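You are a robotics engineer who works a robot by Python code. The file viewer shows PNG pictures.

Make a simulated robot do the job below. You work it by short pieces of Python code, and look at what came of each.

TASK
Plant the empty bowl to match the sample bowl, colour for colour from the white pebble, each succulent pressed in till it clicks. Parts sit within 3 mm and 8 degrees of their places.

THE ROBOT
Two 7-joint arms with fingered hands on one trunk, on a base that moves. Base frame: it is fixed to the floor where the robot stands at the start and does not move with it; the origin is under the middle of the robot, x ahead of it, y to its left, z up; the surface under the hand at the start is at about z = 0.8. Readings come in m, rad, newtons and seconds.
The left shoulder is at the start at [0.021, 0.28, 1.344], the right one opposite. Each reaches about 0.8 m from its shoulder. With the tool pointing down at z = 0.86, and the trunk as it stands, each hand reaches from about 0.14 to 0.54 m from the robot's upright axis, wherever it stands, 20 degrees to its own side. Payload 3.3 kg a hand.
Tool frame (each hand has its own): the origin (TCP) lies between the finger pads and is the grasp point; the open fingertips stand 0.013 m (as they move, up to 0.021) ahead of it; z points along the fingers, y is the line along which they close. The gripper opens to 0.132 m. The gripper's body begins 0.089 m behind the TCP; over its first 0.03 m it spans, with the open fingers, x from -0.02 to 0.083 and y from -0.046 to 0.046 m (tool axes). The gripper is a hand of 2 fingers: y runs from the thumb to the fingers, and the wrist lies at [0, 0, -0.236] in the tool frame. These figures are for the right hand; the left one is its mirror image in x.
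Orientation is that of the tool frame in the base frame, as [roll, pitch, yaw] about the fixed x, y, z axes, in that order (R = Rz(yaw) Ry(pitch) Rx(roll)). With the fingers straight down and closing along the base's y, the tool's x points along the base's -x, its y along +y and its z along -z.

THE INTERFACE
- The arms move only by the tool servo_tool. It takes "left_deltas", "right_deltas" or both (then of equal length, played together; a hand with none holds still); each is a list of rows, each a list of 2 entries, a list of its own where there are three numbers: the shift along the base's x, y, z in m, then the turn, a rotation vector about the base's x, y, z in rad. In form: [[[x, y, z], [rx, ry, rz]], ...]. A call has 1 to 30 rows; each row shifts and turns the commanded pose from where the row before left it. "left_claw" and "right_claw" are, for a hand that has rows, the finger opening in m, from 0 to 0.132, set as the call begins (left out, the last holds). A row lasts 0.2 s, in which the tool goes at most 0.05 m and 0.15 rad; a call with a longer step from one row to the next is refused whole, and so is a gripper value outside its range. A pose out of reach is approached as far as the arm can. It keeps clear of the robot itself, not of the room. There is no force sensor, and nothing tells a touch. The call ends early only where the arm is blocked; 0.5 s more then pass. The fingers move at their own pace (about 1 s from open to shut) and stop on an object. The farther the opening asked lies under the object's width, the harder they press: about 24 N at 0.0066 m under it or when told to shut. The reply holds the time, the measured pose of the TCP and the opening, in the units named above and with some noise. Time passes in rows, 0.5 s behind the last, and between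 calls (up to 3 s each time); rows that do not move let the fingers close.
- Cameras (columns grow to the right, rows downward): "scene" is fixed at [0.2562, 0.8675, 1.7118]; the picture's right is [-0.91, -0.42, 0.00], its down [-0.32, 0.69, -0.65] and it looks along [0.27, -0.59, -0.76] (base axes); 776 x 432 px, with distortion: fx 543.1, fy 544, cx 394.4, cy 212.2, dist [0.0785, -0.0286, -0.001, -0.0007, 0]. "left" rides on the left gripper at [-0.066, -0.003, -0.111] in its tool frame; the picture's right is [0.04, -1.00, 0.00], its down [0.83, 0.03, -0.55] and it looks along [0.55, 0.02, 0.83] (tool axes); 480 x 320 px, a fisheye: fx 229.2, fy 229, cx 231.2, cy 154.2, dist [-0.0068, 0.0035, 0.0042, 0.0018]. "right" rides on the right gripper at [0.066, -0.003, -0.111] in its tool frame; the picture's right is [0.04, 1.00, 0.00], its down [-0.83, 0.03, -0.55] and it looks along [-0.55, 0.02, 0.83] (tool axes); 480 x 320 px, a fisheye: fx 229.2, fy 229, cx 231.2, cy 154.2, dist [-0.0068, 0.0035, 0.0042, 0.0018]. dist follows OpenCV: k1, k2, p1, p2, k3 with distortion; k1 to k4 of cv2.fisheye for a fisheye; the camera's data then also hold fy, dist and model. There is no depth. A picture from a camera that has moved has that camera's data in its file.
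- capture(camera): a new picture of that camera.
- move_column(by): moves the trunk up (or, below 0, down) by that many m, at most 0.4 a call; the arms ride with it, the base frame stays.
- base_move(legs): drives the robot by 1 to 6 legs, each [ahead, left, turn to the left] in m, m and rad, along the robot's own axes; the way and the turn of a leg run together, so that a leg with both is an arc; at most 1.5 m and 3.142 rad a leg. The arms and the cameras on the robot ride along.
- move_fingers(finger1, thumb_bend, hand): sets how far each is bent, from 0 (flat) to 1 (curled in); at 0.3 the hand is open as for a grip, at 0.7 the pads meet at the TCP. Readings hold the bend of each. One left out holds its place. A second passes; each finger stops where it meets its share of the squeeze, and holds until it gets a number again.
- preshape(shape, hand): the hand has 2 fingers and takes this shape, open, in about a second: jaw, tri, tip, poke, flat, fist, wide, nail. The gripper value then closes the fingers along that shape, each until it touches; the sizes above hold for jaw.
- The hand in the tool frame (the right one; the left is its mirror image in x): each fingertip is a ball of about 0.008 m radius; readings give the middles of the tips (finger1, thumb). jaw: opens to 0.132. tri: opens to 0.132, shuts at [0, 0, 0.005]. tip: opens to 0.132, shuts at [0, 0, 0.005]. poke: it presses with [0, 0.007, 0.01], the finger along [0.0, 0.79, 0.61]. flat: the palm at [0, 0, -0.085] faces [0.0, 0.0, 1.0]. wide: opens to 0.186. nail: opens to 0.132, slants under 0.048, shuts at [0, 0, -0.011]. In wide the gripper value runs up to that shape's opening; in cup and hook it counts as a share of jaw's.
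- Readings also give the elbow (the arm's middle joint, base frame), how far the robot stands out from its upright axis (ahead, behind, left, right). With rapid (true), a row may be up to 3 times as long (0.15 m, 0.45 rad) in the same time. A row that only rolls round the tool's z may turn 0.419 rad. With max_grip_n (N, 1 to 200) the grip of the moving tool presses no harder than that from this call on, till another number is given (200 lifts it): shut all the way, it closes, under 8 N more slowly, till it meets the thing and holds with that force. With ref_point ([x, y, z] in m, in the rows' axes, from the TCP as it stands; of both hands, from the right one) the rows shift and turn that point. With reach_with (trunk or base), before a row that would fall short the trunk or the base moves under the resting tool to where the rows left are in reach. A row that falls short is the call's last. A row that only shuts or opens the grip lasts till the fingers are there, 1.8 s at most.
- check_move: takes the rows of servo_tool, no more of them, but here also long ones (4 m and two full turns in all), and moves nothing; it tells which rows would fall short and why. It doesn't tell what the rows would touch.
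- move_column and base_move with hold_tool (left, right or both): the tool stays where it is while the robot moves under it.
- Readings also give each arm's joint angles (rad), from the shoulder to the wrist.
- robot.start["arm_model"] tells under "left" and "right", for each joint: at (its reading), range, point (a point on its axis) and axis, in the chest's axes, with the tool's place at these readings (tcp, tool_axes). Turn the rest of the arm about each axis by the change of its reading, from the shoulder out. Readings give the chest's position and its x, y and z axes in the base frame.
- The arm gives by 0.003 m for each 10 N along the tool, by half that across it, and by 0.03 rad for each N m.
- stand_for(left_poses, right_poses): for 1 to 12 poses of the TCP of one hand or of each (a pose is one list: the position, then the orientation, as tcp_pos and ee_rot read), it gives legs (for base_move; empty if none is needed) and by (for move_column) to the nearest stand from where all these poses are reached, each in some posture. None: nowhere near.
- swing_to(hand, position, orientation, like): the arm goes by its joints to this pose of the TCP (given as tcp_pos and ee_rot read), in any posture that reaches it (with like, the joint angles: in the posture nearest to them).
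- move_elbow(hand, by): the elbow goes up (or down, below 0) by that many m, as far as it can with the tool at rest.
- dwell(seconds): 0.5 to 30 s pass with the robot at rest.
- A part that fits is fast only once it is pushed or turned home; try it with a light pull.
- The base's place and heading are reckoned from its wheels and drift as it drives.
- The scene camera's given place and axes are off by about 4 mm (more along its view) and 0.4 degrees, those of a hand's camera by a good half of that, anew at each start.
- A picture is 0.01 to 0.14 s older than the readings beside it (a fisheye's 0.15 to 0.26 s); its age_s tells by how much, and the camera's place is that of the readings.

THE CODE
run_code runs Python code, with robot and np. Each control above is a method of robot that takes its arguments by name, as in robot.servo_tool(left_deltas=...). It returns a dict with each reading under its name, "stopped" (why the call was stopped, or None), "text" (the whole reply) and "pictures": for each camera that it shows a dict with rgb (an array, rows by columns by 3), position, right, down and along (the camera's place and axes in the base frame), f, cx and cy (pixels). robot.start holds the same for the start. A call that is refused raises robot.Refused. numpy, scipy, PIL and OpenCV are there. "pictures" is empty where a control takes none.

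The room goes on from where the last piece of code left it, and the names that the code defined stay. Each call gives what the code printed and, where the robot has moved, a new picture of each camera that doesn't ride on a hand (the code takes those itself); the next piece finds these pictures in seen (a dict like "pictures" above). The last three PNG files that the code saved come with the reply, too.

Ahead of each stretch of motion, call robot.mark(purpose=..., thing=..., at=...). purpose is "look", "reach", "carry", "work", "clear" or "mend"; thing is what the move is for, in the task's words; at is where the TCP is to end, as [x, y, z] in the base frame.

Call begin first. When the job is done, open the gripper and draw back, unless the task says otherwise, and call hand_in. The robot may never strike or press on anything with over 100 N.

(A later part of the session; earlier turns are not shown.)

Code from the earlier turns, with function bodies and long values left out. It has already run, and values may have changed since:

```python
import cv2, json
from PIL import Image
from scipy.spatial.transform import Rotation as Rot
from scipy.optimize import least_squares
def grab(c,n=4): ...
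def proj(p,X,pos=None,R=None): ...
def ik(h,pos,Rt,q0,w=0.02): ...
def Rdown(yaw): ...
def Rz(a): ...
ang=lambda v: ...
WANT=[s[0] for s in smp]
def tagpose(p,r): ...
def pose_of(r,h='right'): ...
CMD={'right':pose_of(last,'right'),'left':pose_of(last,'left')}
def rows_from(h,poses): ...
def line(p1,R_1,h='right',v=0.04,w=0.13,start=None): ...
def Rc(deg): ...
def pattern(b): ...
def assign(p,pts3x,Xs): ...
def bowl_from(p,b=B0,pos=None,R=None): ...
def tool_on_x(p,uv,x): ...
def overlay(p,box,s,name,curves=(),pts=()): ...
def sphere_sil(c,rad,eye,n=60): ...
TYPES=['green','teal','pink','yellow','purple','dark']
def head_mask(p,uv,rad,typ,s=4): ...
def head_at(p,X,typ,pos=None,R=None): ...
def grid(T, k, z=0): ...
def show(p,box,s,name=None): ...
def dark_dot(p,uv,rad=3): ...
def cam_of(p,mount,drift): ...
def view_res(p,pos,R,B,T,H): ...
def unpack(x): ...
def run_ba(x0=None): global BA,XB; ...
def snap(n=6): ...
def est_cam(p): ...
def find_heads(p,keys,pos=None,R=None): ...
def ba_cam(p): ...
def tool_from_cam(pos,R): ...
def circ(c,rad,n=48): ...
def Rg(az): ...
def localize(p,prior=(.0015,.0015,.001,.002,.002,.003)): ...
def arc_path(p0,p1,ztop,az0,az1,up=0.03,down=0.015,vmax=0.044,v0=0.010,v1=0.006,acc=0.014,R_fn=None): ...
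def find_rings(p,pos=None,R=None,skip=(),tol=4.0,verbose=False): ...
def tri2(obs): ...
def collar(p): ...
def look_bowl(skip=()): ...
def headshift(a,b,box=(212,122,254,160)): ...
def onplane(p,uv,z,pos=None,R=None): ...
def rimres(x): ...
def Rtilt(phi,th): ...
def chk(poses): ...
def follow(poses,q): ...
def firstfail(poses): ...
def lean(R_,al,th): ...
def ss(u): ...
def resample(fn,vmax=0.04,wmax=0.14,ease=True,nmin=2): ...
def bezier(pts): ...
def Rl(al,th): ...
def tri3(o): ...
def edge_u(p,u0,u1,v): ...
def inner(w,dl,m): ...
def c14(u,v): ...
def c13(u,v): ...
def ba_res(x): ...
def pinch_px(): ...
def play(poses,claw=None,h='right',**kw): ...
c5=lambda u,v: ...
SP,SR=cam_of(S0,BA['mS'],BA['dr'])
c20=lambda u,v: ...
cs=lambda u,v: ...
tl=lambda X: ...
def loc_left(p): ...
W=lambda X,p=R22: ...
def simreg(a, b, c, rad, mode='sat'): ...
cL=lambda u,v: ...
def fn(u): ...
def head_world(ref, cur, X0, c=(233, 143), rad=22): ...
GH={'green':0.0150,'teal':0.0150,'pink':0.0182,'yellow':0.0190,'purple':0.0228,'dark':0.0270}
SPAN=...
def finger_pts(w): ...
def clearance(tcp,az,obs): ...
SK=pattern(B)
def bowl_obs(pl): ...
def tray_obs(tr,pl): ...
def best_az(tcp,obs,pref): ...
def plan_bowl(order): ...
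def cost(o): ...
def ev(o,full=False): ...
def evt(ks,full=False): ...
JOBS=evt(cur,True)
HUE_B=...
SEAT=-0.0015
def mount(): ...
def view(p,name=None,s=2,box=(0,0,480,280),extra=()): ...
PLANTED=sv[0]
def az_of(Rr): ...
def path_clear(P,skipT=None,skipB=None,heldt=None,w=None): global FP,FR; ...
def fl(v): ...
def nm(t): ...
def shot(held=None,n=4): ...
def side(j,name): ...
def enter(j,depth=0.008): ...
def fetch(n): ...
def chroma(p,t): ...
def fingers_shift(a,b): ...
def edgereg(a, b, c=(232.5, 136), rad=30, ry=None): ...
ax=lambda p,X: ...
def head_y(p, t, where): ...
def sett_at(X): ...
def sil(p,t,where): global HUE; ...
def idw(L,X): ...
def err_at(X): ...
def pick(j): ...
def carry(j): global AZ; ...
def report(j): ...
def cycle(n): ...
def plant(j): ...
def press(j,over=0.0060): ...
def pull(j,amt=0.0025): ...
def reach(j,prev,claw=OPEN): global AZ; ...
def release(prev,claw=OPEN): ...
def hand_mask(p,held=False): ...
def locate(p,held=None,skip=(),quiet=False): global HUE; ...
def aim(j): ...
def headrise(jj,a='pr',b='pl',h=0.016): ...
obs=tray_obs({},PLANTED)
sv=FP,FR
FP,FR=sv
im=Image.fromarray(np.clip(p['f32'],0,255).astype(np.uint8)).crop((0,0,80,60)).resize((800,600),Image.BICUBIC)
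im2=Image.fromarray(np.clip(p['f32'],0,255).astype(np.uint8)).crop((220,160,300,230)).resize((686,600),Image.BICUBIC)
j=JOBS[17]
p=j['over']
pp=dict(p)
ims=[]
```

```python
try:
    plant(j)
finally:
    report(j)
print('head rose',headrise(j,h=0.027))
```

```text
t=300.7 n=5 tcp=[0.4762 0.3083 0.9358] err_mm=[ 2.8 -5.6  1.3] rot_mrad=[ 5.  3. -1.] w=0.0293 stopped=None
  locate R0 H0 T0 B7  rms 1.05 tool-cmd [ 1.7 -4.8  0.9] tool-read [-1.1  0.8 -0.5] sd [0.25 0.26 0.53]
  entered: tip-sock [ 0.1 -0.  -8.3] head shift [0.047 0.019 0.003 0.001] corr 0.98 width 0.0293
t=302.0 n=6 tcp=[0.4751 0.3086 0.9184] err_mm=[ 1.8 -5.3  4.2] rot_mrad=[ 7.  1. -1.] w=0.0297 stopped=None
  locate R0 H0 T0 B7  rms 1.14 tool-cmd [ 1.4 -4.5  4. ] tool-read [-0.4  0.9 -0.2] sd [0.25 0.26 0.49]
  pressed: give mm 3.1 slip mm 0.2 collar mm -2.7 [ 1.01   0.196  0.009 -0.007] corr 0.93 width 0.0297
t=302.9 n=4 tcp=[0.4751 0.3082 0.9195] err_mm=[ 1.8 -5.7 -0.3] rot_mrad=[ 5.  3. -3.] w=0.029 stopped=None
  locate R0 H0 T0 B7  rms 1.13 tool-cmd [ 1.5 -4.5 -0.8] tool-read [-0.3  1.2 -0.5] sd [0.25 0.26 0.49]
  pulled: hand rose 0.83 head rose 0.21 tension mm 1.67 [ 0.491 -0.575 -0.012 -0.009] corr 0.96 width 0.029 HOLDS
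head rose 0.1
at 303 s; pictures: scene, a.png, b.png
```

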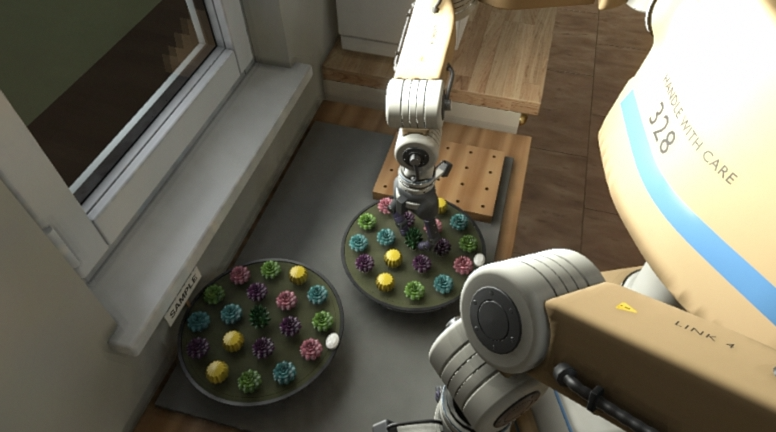

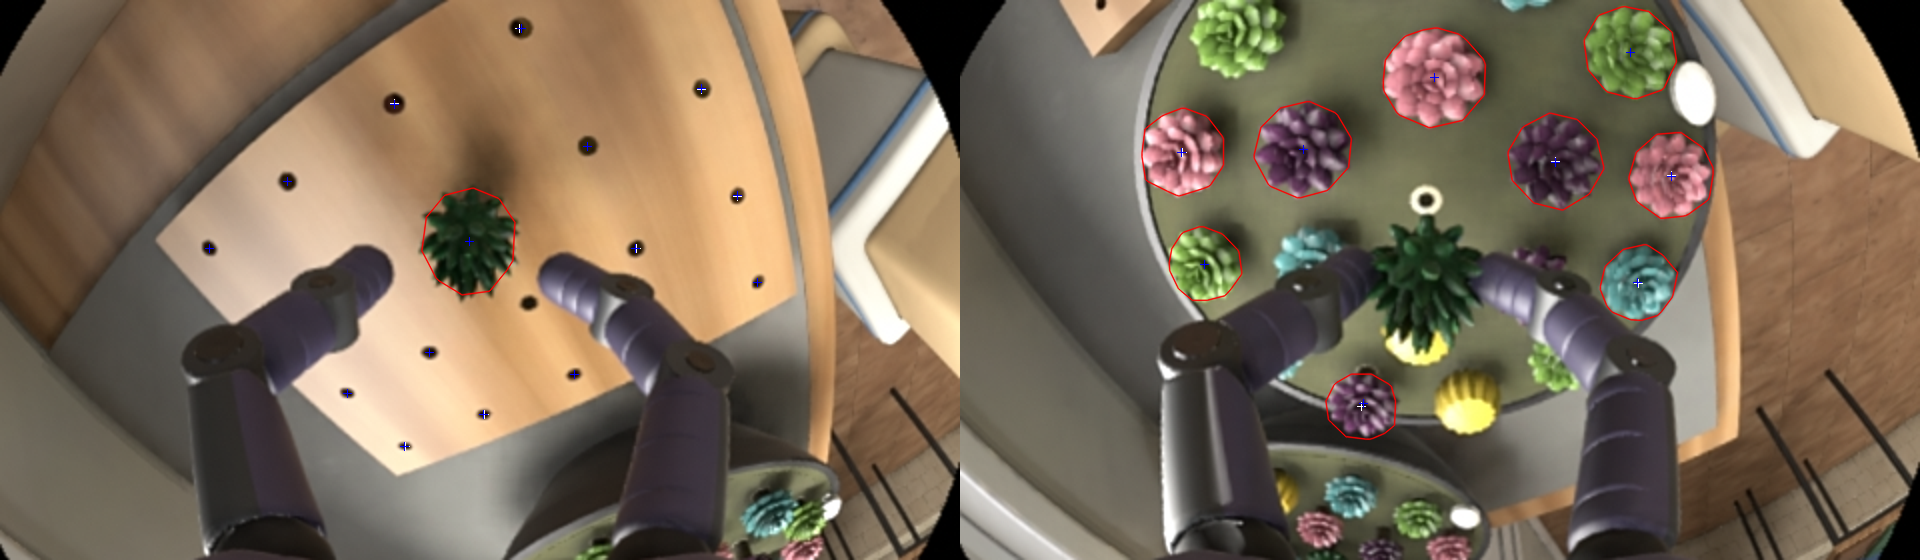

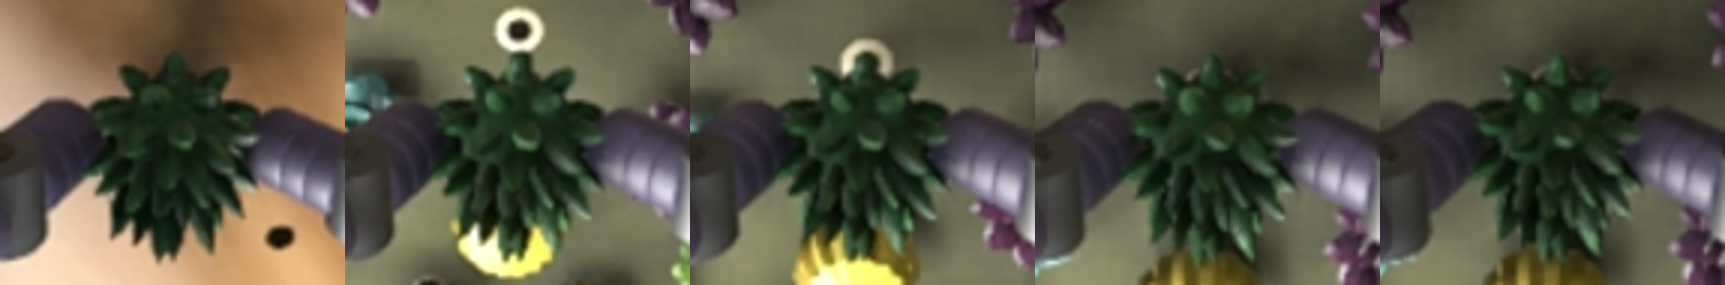

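```python
p0,Rr=CMD['right']
end=np.array([0.445,0.205,1.04])
P1=[(p0+[0,0,dz],Rr) for dz in (0.008,0.024,0.046)]
a=P1[-1][0]; c=np.r_[a[:2],end[2]-0.015]
us=np.array([0.14,0.34,0.56,0.76,0.92,1.0])[:,None]
P2=[(q,Rr) for q in (1-us)**2*a+2*us*(1-us)*c+us**2*end]
print(np.round(np.linalg.norm(np.diff([a]+[q[0] for q in P2],axis=0),axis=1),3), firstfail(P1+P2))
assert firstfail(P1+P2)[0] is None
release(0,0.039)
robot.mark(purpose='clear',thing=nm('dark'),at=fl(end))
play(P1)
play(P2,claw=0.10)
fin=snap(8)
Image.fromarray(np.clip(fin['f32'],0,255).astype(np.uint8)).resize((1440,960),Image.BICUBIC).save('a.png')
S=grab('scene',10)
Image.fromarray(np.clip(S['f32'],0,255).astype(np.uint8)).crop((160,120,540,420)).resize((1520,1200),Image.BICUBIC).save('b.png')
```

```text
[0.016 0.022 0.028 0.032 0.031 0.017] (None, '')
t=303.9 n=1 tcp=[0.4764 0.3086 0.9216] err_mm=[ 3.1 -5.3  1.8] rot_mrad=[ 5.  2. -3.] w=0.0358 stopped=None
  locate R0 H0 T0 B7  rms 1.18 tool-cmd [ 2.1 -5.   0.8] tool-read [-1.   0.3 -1. ] sd [0.25 0.26 0.5 ]
  released: hand rose 2.38 head rose 0.29 [ 1.884 -1.538 -0.018 -0.022] corr 0.93
t=305.0 n=3 tcp=[0.4771 0.3082 0.9679] err_mm=[ 3.8 -5.7  2.1] rot_mrad=[ 7.  1. -1.] w=0.0377 stopped=None
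t=306.7 n=6 tcp=[0.4485 0.198  1.0409] err_mm=[ 3.5 -7.   0.9] rot_mrad=[ 5.  3. -1.] w=0.0998 stopped=None
at 307 s; pictures: scene, a.png, b.png
```

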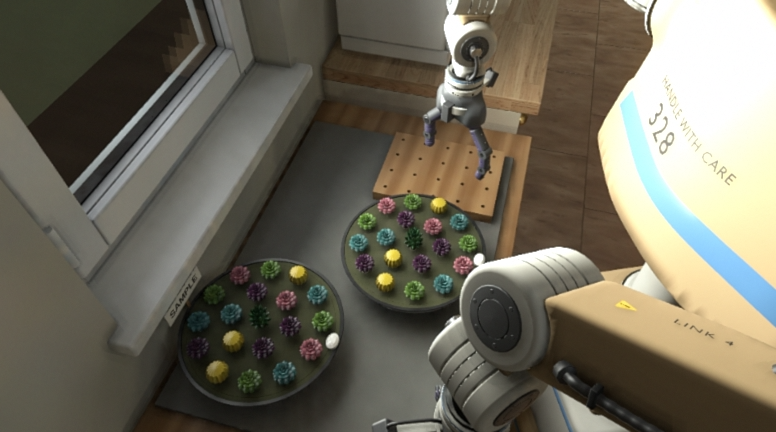

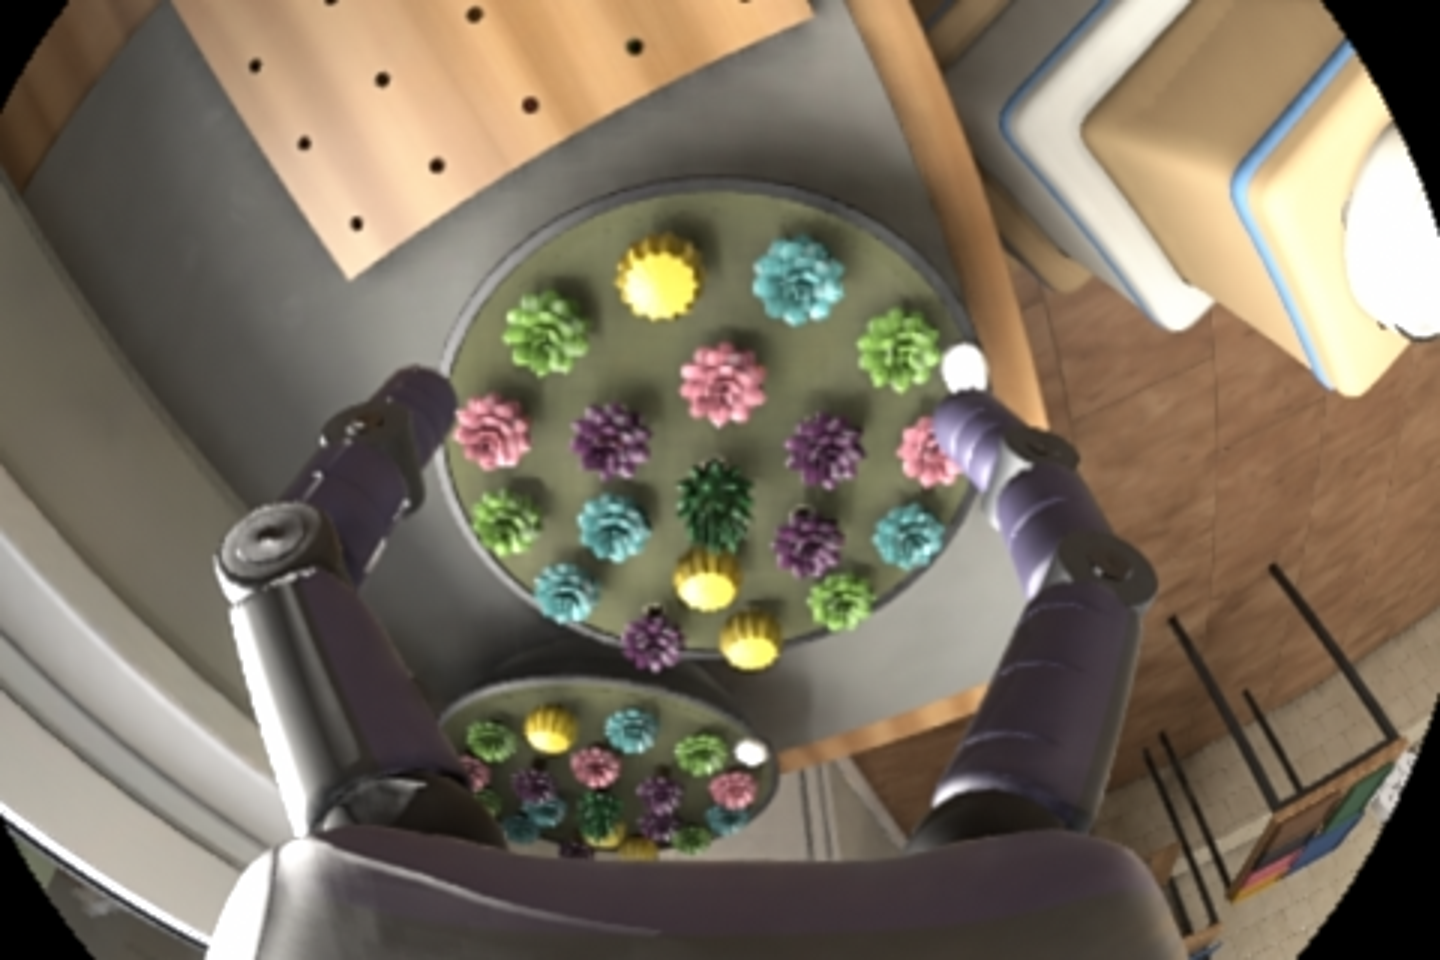

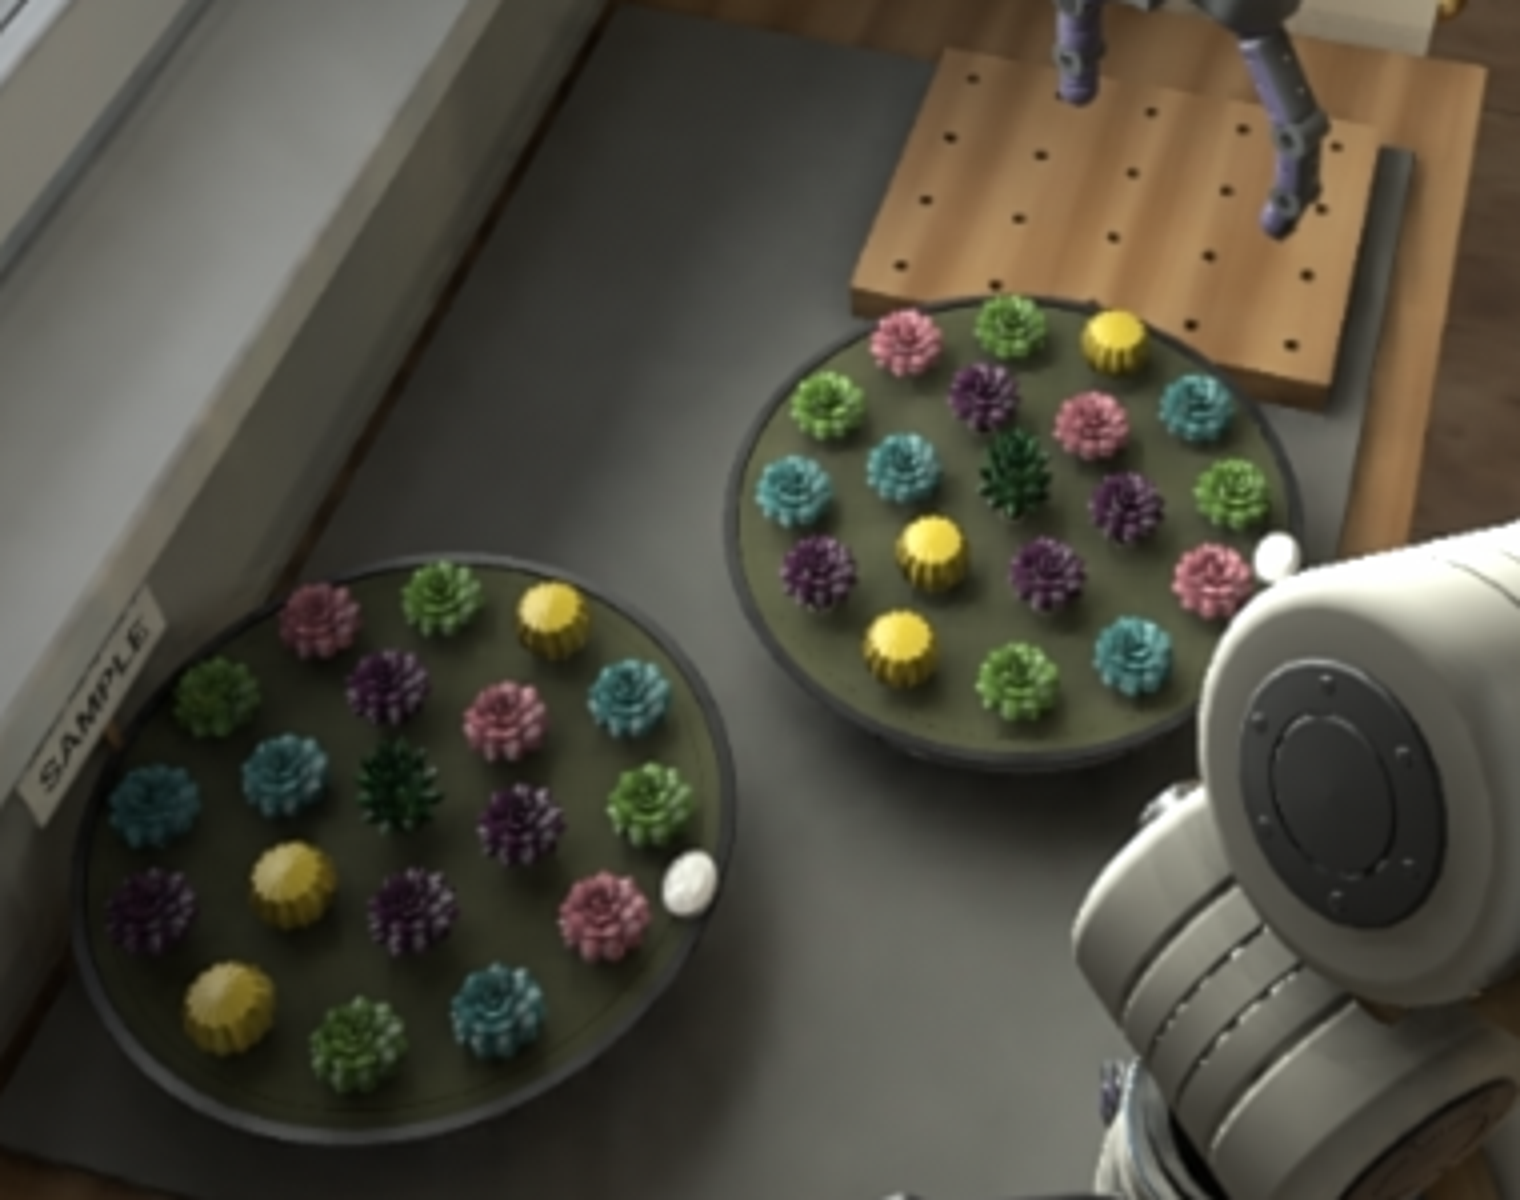

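```python
HUE=dict(HUE_B); HUE['yellow']=(36,60,.45)
Hh={t:BA['H'][TYPES.index(t)] for t in TYPES}
def meas(q,pos,R):
    out={}
    for i,t in PLANTED.items():
        X=SK[i]+[0,0,Hh[t]+SEAT]
        try: o=head_at(q,X,t,pos,R)
        except Exception as e: o=None
        if o: out[i]=(X,o['c'],o)
    return out
def fit(q,pos0,R0_,tr):
    pos,R=pos0,R0_
    for _ in range(2):
        M=meas(q,pos,R); ks=[i for i in M if M[i][2]['solid']>0.7 and 0.75<M[i][2]['r']/M[i][2]['rad']<1.15]
        Xs=np.array([M[i][0] for i in ks]); uv=np.array([M[i][1] for i in ks])
        f=lambda v:np.r_[v/np.r_[[tr]*3,[0.003]*3],((proj(q,Xs,pos0+v[:3],Rot.from_rotvec(v[3:]).as_matrix()@R0_)-uv)/0.35).ravel()]
        v=least_squares(f,np.zeros(6),x_scale=1e-3,loss='cauchy',f_scale=1.5).x
        pos,R=pos0+v[:3],Rot.from_rotvec(v[3:]).as_matrix()@R0_
    return pos,R,M,v
ps,Rs,MS,vs=fit(S,SP,SR,0.001)
pc,Rc_=est_cam(fin); ph,Rh,MH,vh=fit(fin,pc,Rc_,0.002)
print('scene adj',np.round(vs*1000,1),'hand adj',np.round(vh*1000,1))
for i in range(19):
    t=PLANTED[i]; X=SK[i]+[0,0,Hh[t]+SEAT]; s=f'{i:2d} {t:7s} want {WANT[i]:7s}'
    if i in MS: s+=' scene px '+str(np.round(MS[i][1]-proj(S,X,ps,Rs)[0],1))
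    if i in MH: s+=' hand px '+str(np.round(MH[i][1]-proj(fin,X,ph,Rh)[0],1))
    if i in MS and i in MH:
        d=least_squares(lambda d:np.r_[proj(S,X+d,ps,Rs)[0]-MS[i][1],proj(fin,X+d,ph,Rh)[0]-MH[i][1]],np.zeros(3),x_scale=1e-3).x
        s+=' off mm '+str(np.round(d*1000,1))
    print(s)
pts=np.array([SK[i]+[0,0,Hh[PLANTED[i]]+SEAT] for i in range(19)])
Image.fromarray(overlay(fin,(135,55,345,235),6,None,[MH[i][2]['hull'] for i in MH] if False else [],[(proj(fin,pts,ph,Rh),(255,0,0))])).save('a.png')
Image.fromarray(overlay(S,(335,185,495,315),8,None,[],[(proj(S,pts,ps,Rs),(255,0,0))])).save('b.png')
```

```text
scene adj [ 0.1 -0.1 -0.3  0.5  0.6 -0. ] hand adj [ 0.7  0.8 -1.2 -1.6  1.2  0.6]
 0 dark    want dark    scene px [ 0.  -0.7] hand px [0.1 0.6] off mm [-0.1 -0.3  1.7]
 1 purple  want purple  scene px [-0.3 -0.2] hand px [-0.4 -0. ] off mm [ 0.5 -0.2  0.1]
 2 pink    want pink    scene px [0.2 0.1] hand px [ 0.  -0.3] off mm [-0.2 -0.2 -0.4]
 3 purple  want purple  scene px [-0.2 -0.2] hand px [0.3 0.1] off mm [-0.1  0.1  0.3]
 4 teal    want teal    scene px [-0.1  0.1] hand px [-0.3 -0.1] off mm [ 0.3 -0.1 -0.3]
 5 yellow  want yellow  scene px [0.3 0.3] hand px [ 0.5 -0.9] off mm [-0.7 -0.3 -1.3]
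 6 purple  want purple  scene px [-0.1 -0.3] hand px [-0.1  0.1] off mm [ 0.2 -0.2  0.4]
 7 green   want green   scene px [-0.2  0. ] hand px [-0.  -0.3] off mm [ 0.  -0.2 -0.4]
 8 teal    want teal    scene px [ 0.3 -0.3] hand px [-0.3  0. ] off mm [ 0.1 -0.3  0.6]
 9 yellow  want yellow  scene px [0.4 0.4] hand px [ 0.7 -1.3] off mm [-0.9 -0.8 -1.7]
10 green   want green   scene px [0.1 0.4] hand px [0.1 0.2] off mm [-0.   0.5 -0.4]
11 pink    want pink    scene px [-0.3 -0.5] hand px [ 0.1 -0.3] off mm [ 0.  -0.4  0.2]
12 green   want green   scene px [-0.2 -0.1] hand px [-0.2  0.2] off mm [0.4 0.1 0.2]
13 teal    want teal    scene px [-0.   0.1] hand px [-0.4  0.6] off mm [0.3 0.5 0.6]
14 purple  want purple  scene px [-0.1 -0.4] hand px [-0.3  1.1] off mm [0.3 0.3 2. ]
15 yellow  want yellow  scene px [0.2 0.5] hand px [ 0.1 -0.5] off mm [-0.3  0.1 -1.3]
16 green   want green   scene px [0. 0.] hand px [0.2 0. ] off mm [-0.2  0.1  0.1]
17 teal    want teal    scene px [-0.   0.2] hand px [0.2 0.1] off mm [-0.2  0.3 -0. ]
18 pink    want pink    scene px [0.1 0.1] hand px [-3.1  1.3] off mm [ 2.7  0.7 -0.4]
at 307 s; pictures: a.png, b.png
```

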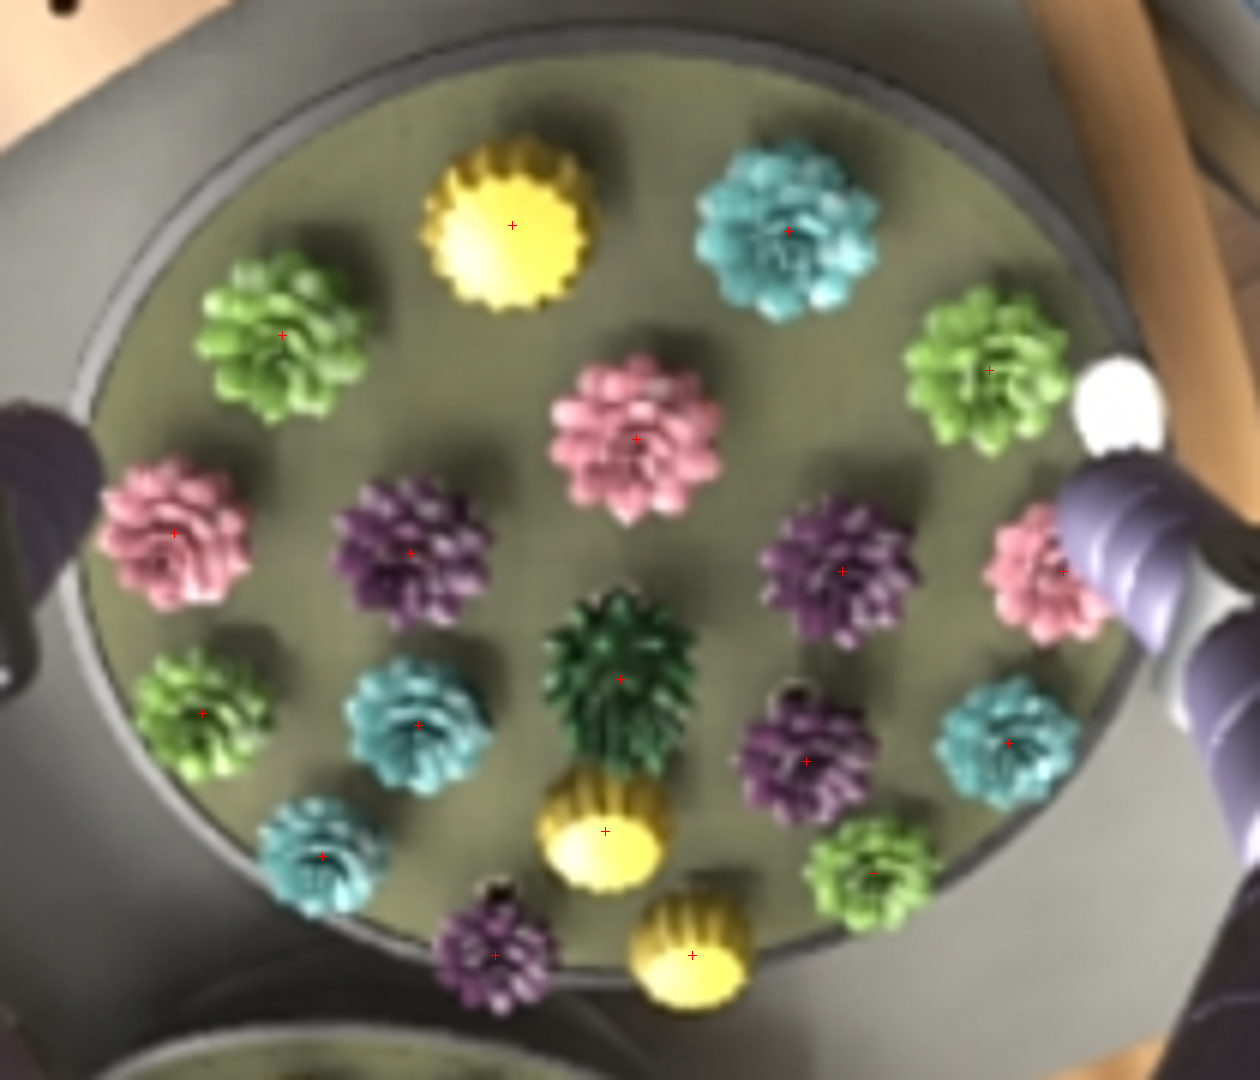

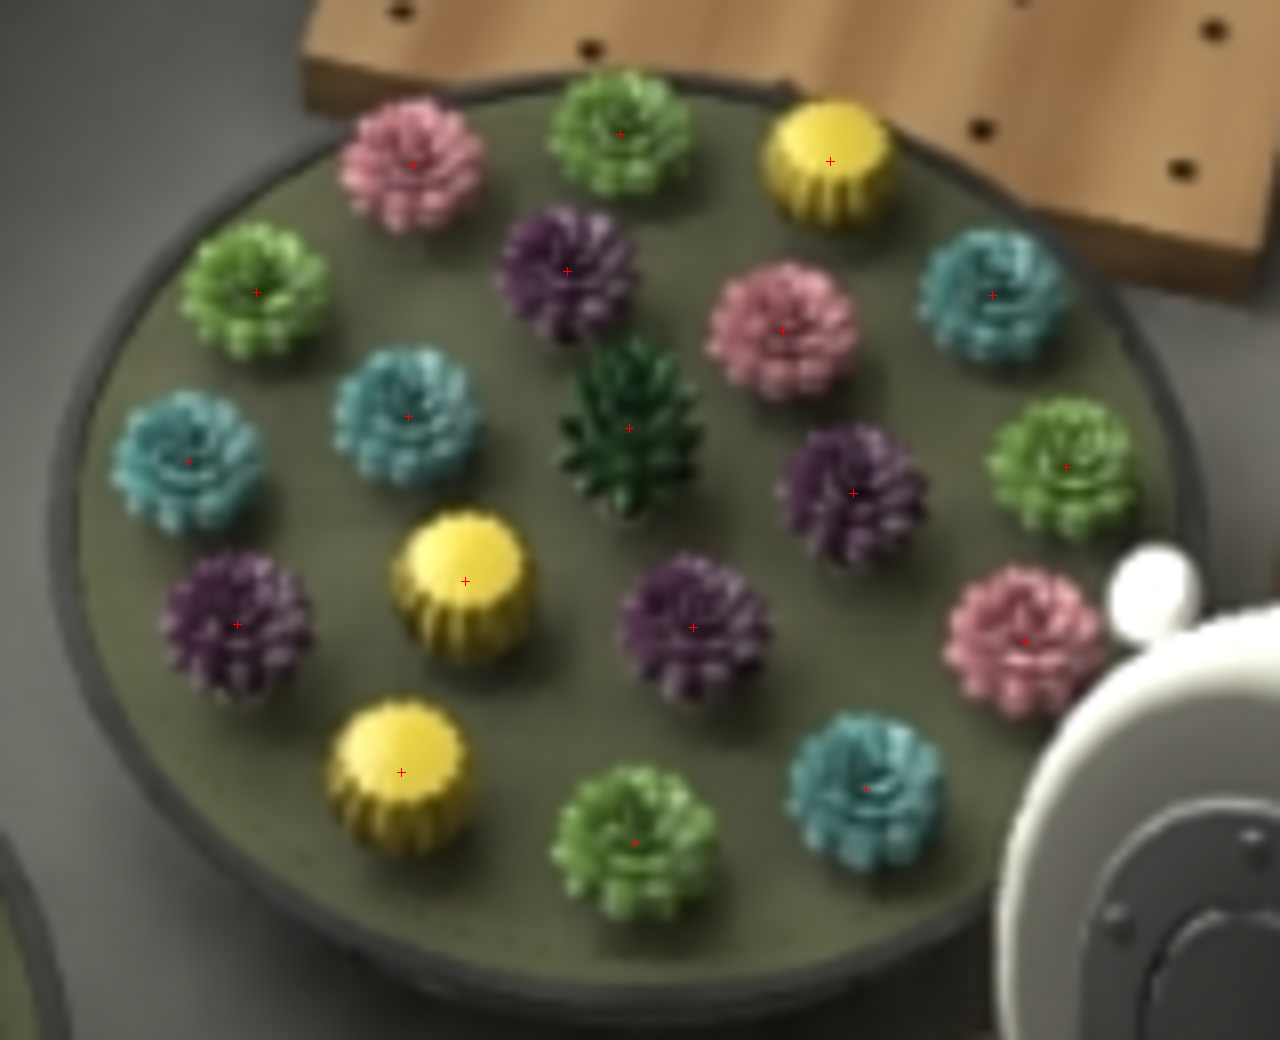

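```python
for n,jj in enumerate(JOBS):
    print(n,jj['i'],jj['t'],'rise at pull',headrise(jj),'after release',headrise(jj,'pr','rel') if 'rel' in jj else None)
# apparent height error of every purple seen so far, against the viewing elevation
rows=[]
for jj in JOBS:
    for k in ('hov','grasp','over','in','pr','pl','rel'):
        q=jj.get(k)
        if q is None: continue
        for o in q['obs']:
            key=o[0]
            t=PLANTED.get(key[1]) if key[0]=='B' else ({(3,1):'purple',(0,0):'purple',(4,3):'purple',(3,3):'purple'}.get(key[1]) if key[0]=='T' else None)
            if t!='purple': continue
            X=o[1]; el=np.degrees(np.arcsin((q['pos'][2]-X[2])/np.linalg.norm(q['pos']-X)))
            u0=proj(q,X,q['pos'],q['Rw'])[0]; g=proj(q,X+[0,0,0.001],q['pos'],q['Rw'])[0]-u0
            rows.append((str(key),el,(o[2]-u0)@g/(g@g)))
for key in sorted(set(r[0] for r in rows)):
    A=np.array([r[1:] for r in rows if r[0]==key])
    print(key,[(f'{lo}-{lo+8}',int(m.sum()),round(float(np.median(A[m,1])),1)) for lo in (33,41,49,57) for m in [(A[:,0]>=lo)&(A[:,0]<lo+8)] if m.any()])
```

```text
0 13 teal rise at pull -0.02 after release None
1 14 purple rise at pull -0.07 after release None
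2 15 yellow rise at pull -0.03 after release None
3 16 green rise at pull 0.02 after release -0.11
4 12 green rise at pull 0.08 after release -0.11
5 4 teal rise at pull -0.06 after release -0.2
6 5 yellow rise at pull -0.32 after release -0.37
7 6 purple rise at pull -0.14 after release -0.23
8 17 teal rise at pull -0.02 after release -0.24
9 8 teal rise at pull -0.0 after release 0.05
10 11 pink rise at pull -0.12 after release -0.38
11 18 pink rise at pull -0.04 after release -0.31
12 7 green rise at pull 0.37 after release 0.12
13 1 purple rise at pull -0.14 after release 0.04
14 2 pink rise at pull -0.04 after release 0.12
15 3 purple rise at pull -0.09 after release -0.2
16 10 green rise at pull -0.1 after release -0.17
17 0 dark rise at pull -0.03 after release -0.23
('B', 1) [('33-41', 4, 0.6), ('41-49', 2, 0.6), ('57-65', 8, -0.9)]
('B', 14) [('33-41', 7, 2.7), ('41-49', 1, 2.3)]
('B', 3) [('57-65', 2, -0.7)]
('B', 6) [('41-49', 1, 1.3), ('49-57', 1, 0.4)]
('T', (0, 0)) [('57-65', 1, -0.5)]
('T', (3, 1)) [('57-65', 1, -1.4)]
('T', (3, 3)) [('33-41', 6, -0.2), ('41-49', 7, -0.6), ('57-65', 1, -1.0)]
('T', (4, 3)) [('33-41', 7, 0.4), ('41-49', 5, -0.2), ('57-65', 5, -1.9)]
at 307 s; pictures: none, as the robot has not moved
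```

```python
def tile(q,i,half=22,sc=10,pos=None,R=None):
    pos=q['pos'] if pos is None else pos; R=q['Rw'] if R is None else R
    X=SK[i]+[0,0,0.014]; c=np.round(proj(q,X,pos,R)[0]).astype(int)
    s=np.linalg.norm(X-pos); half=int(round(0.028/s*q['f'])); 
    x0,y0=c[0]-half,c[1]-half
    im=np.clip(q['f32'],0,255).astype(np.uint8); im=cv2.copyMakeBorder(im,60,60,60,60,cv2.BORDER_CONSTANT)
    t=im[y0+60:y0+60+2*half,x0+60:x0+60+2*half]; N=480; k=N/(2*half)
    t=cv2.resize(t,(N,N),interpolation=cv2.INTER_CUBIC); t=(255*(t/255.)**0.7).astype(np.uint8)
    T=lambda uv:np.round(((uv-[x0,y0]+0.5)*k-0.5)).astype(np.int32)
    for o in q.get('obs',[]):
        if o[0]==('B',i): cv2.polylines(t,[T(o[4]['hull'])],True,(255,0,0),1)
    for h in (0,Hh['purple']+SEAT): cv2.drawMarker(t,tuple(int(v) for v in T(proj(q,SK[i]+[0,0,h],pos,R))[0]),(0,255,255),0,10,1)
    el=np.degrees(np.arcsin((pos[2]-X[2])/s)); cv2.putText(t,f'{i} el{el:.0f} d{s*1000:.0f}',(5,20),0,0.7,(255,255,0),2)
    return t
cands={14:[],6:[],1:[],3:[]}
first={14:2,6:8,1:14,3:16}
for n,jj in enumerate(JOBS):
    for k in ('over','in','pr','rel'):
        q=jj.get(k)
        if q is None: continue
        for i in cands:
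            if n<first[i]: continue
            X=SK[i]+[0,0,0.014]; uv=proj(q,X,q['pos'],q['Rw'])[0].astype(int); s=np.linalg.norm(X-q['pos'])
            r=int(0.02/s*229)
            if not(r<uv[0]<480-r and r<uv[1]<320-r): continue
            if q['hm'][uv[1]-r:uv[1]+r,uv[0]-r:uv[0]+r].mean()>0.12: continue
            cands[i].append((round(np.degrees(np.arcsin((q['pos'][2]-X[2])/s))),n,k))
for i in cands: print(i,sorted(cands[i]))
```

```text
14 [(27, 12, 'pr'), (28, 12, 'rel'), (29, 8, 'pr'), (30, 8, 'rel'), (31, 12, 'in'), (31, 13, 'pr'), (31, 13, 'rel'), (32, 8, 'in'), (34, 12, 'over'), (34, 13, 'in'), (36, 8, 'over'), (37, 13, 'over'), (38, 7, 'rel'), (38, 17, 'pr'), (38, 17, 'rel'), (41, 17, 'in'), (45, 17, 'over')]
6 [(31, 16, 'pr'), (33, 10, 'pr'), (34, 10, 'rel'), (37, 10, 'in'), (37, 14, 'pr'), (38, 14, 'rel'), (41, 10, 'over'), (41, 14, 'in'), (43, 11, 'rel'), (45, 14, 'over'), (47, 15, 'pr'), (48, 15, 'rel'), (52, 15, 'in'), (54, 15, 'over')]
1 [(38, 16, 'pr'), (38, 16, 'rel'), (42, 16, 'in'), (45, 16, 'over'), (47, 14, 'rel'), (61, 15, 'pr'), (61, 15, 'rel'), (63, 17, 'pr'), (63, 17, 'rel'), (64, 15, 'in'), (66, 17, 'in'), (67, 15, 'over'), (69, 17, 'over')]
3 [(66, 17, 'pr'), (66, 17, 'rel'), (68, 17, 'in'), (71, 17, 'over')]
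at 307 s; pictures: none, as the robot has not moved
```

```python
r1=[tile(JOBS[n][k],14) for n,k in ((13,'over'),(17,'pr'),(17,'in'),(17,'over'))]
r2=[tile(JOBS[n][k],i) for i,n,k in ((6,14,'pr'),(1,16,'pr'),(6,14,'in'),(6,14,'over'))]
Image.fromarray(np.vstack([np.hstack(r1),np.hstack(r2)])).save('a.png')
```

```text
at 307 s; pictures: a.png
```

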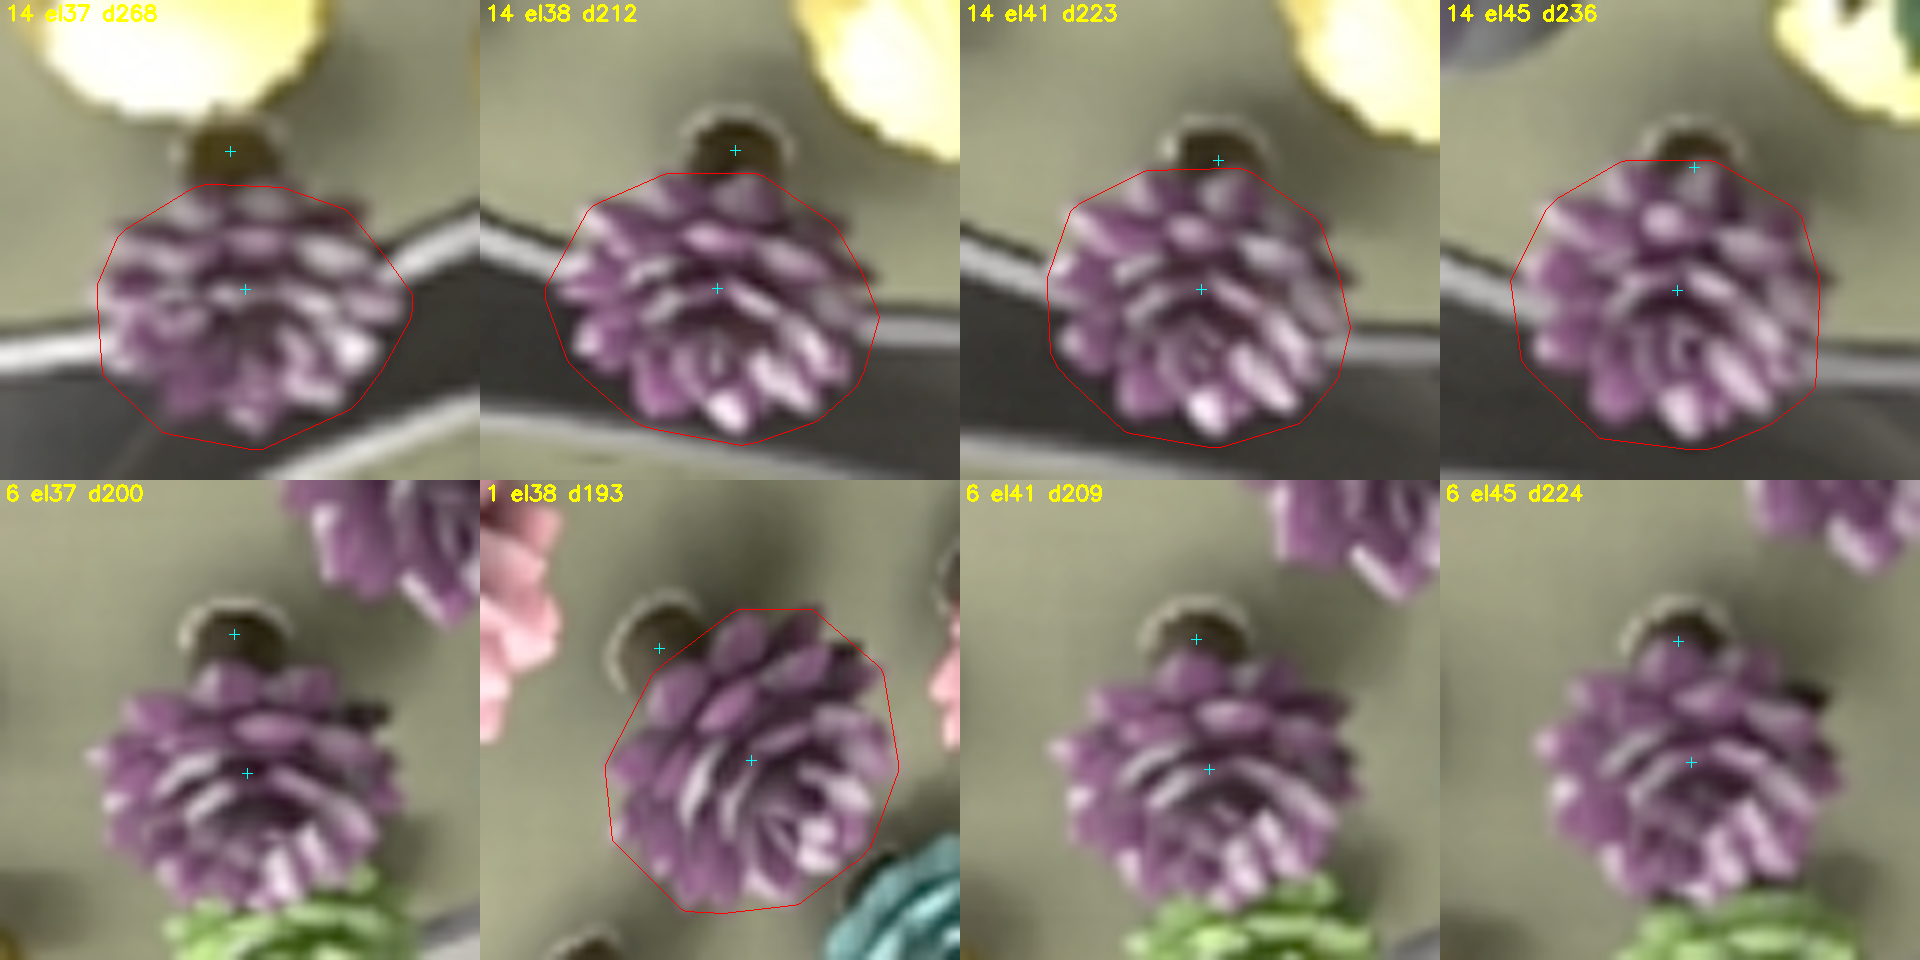

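Request:
hand_in()

```text
Handed in.
```

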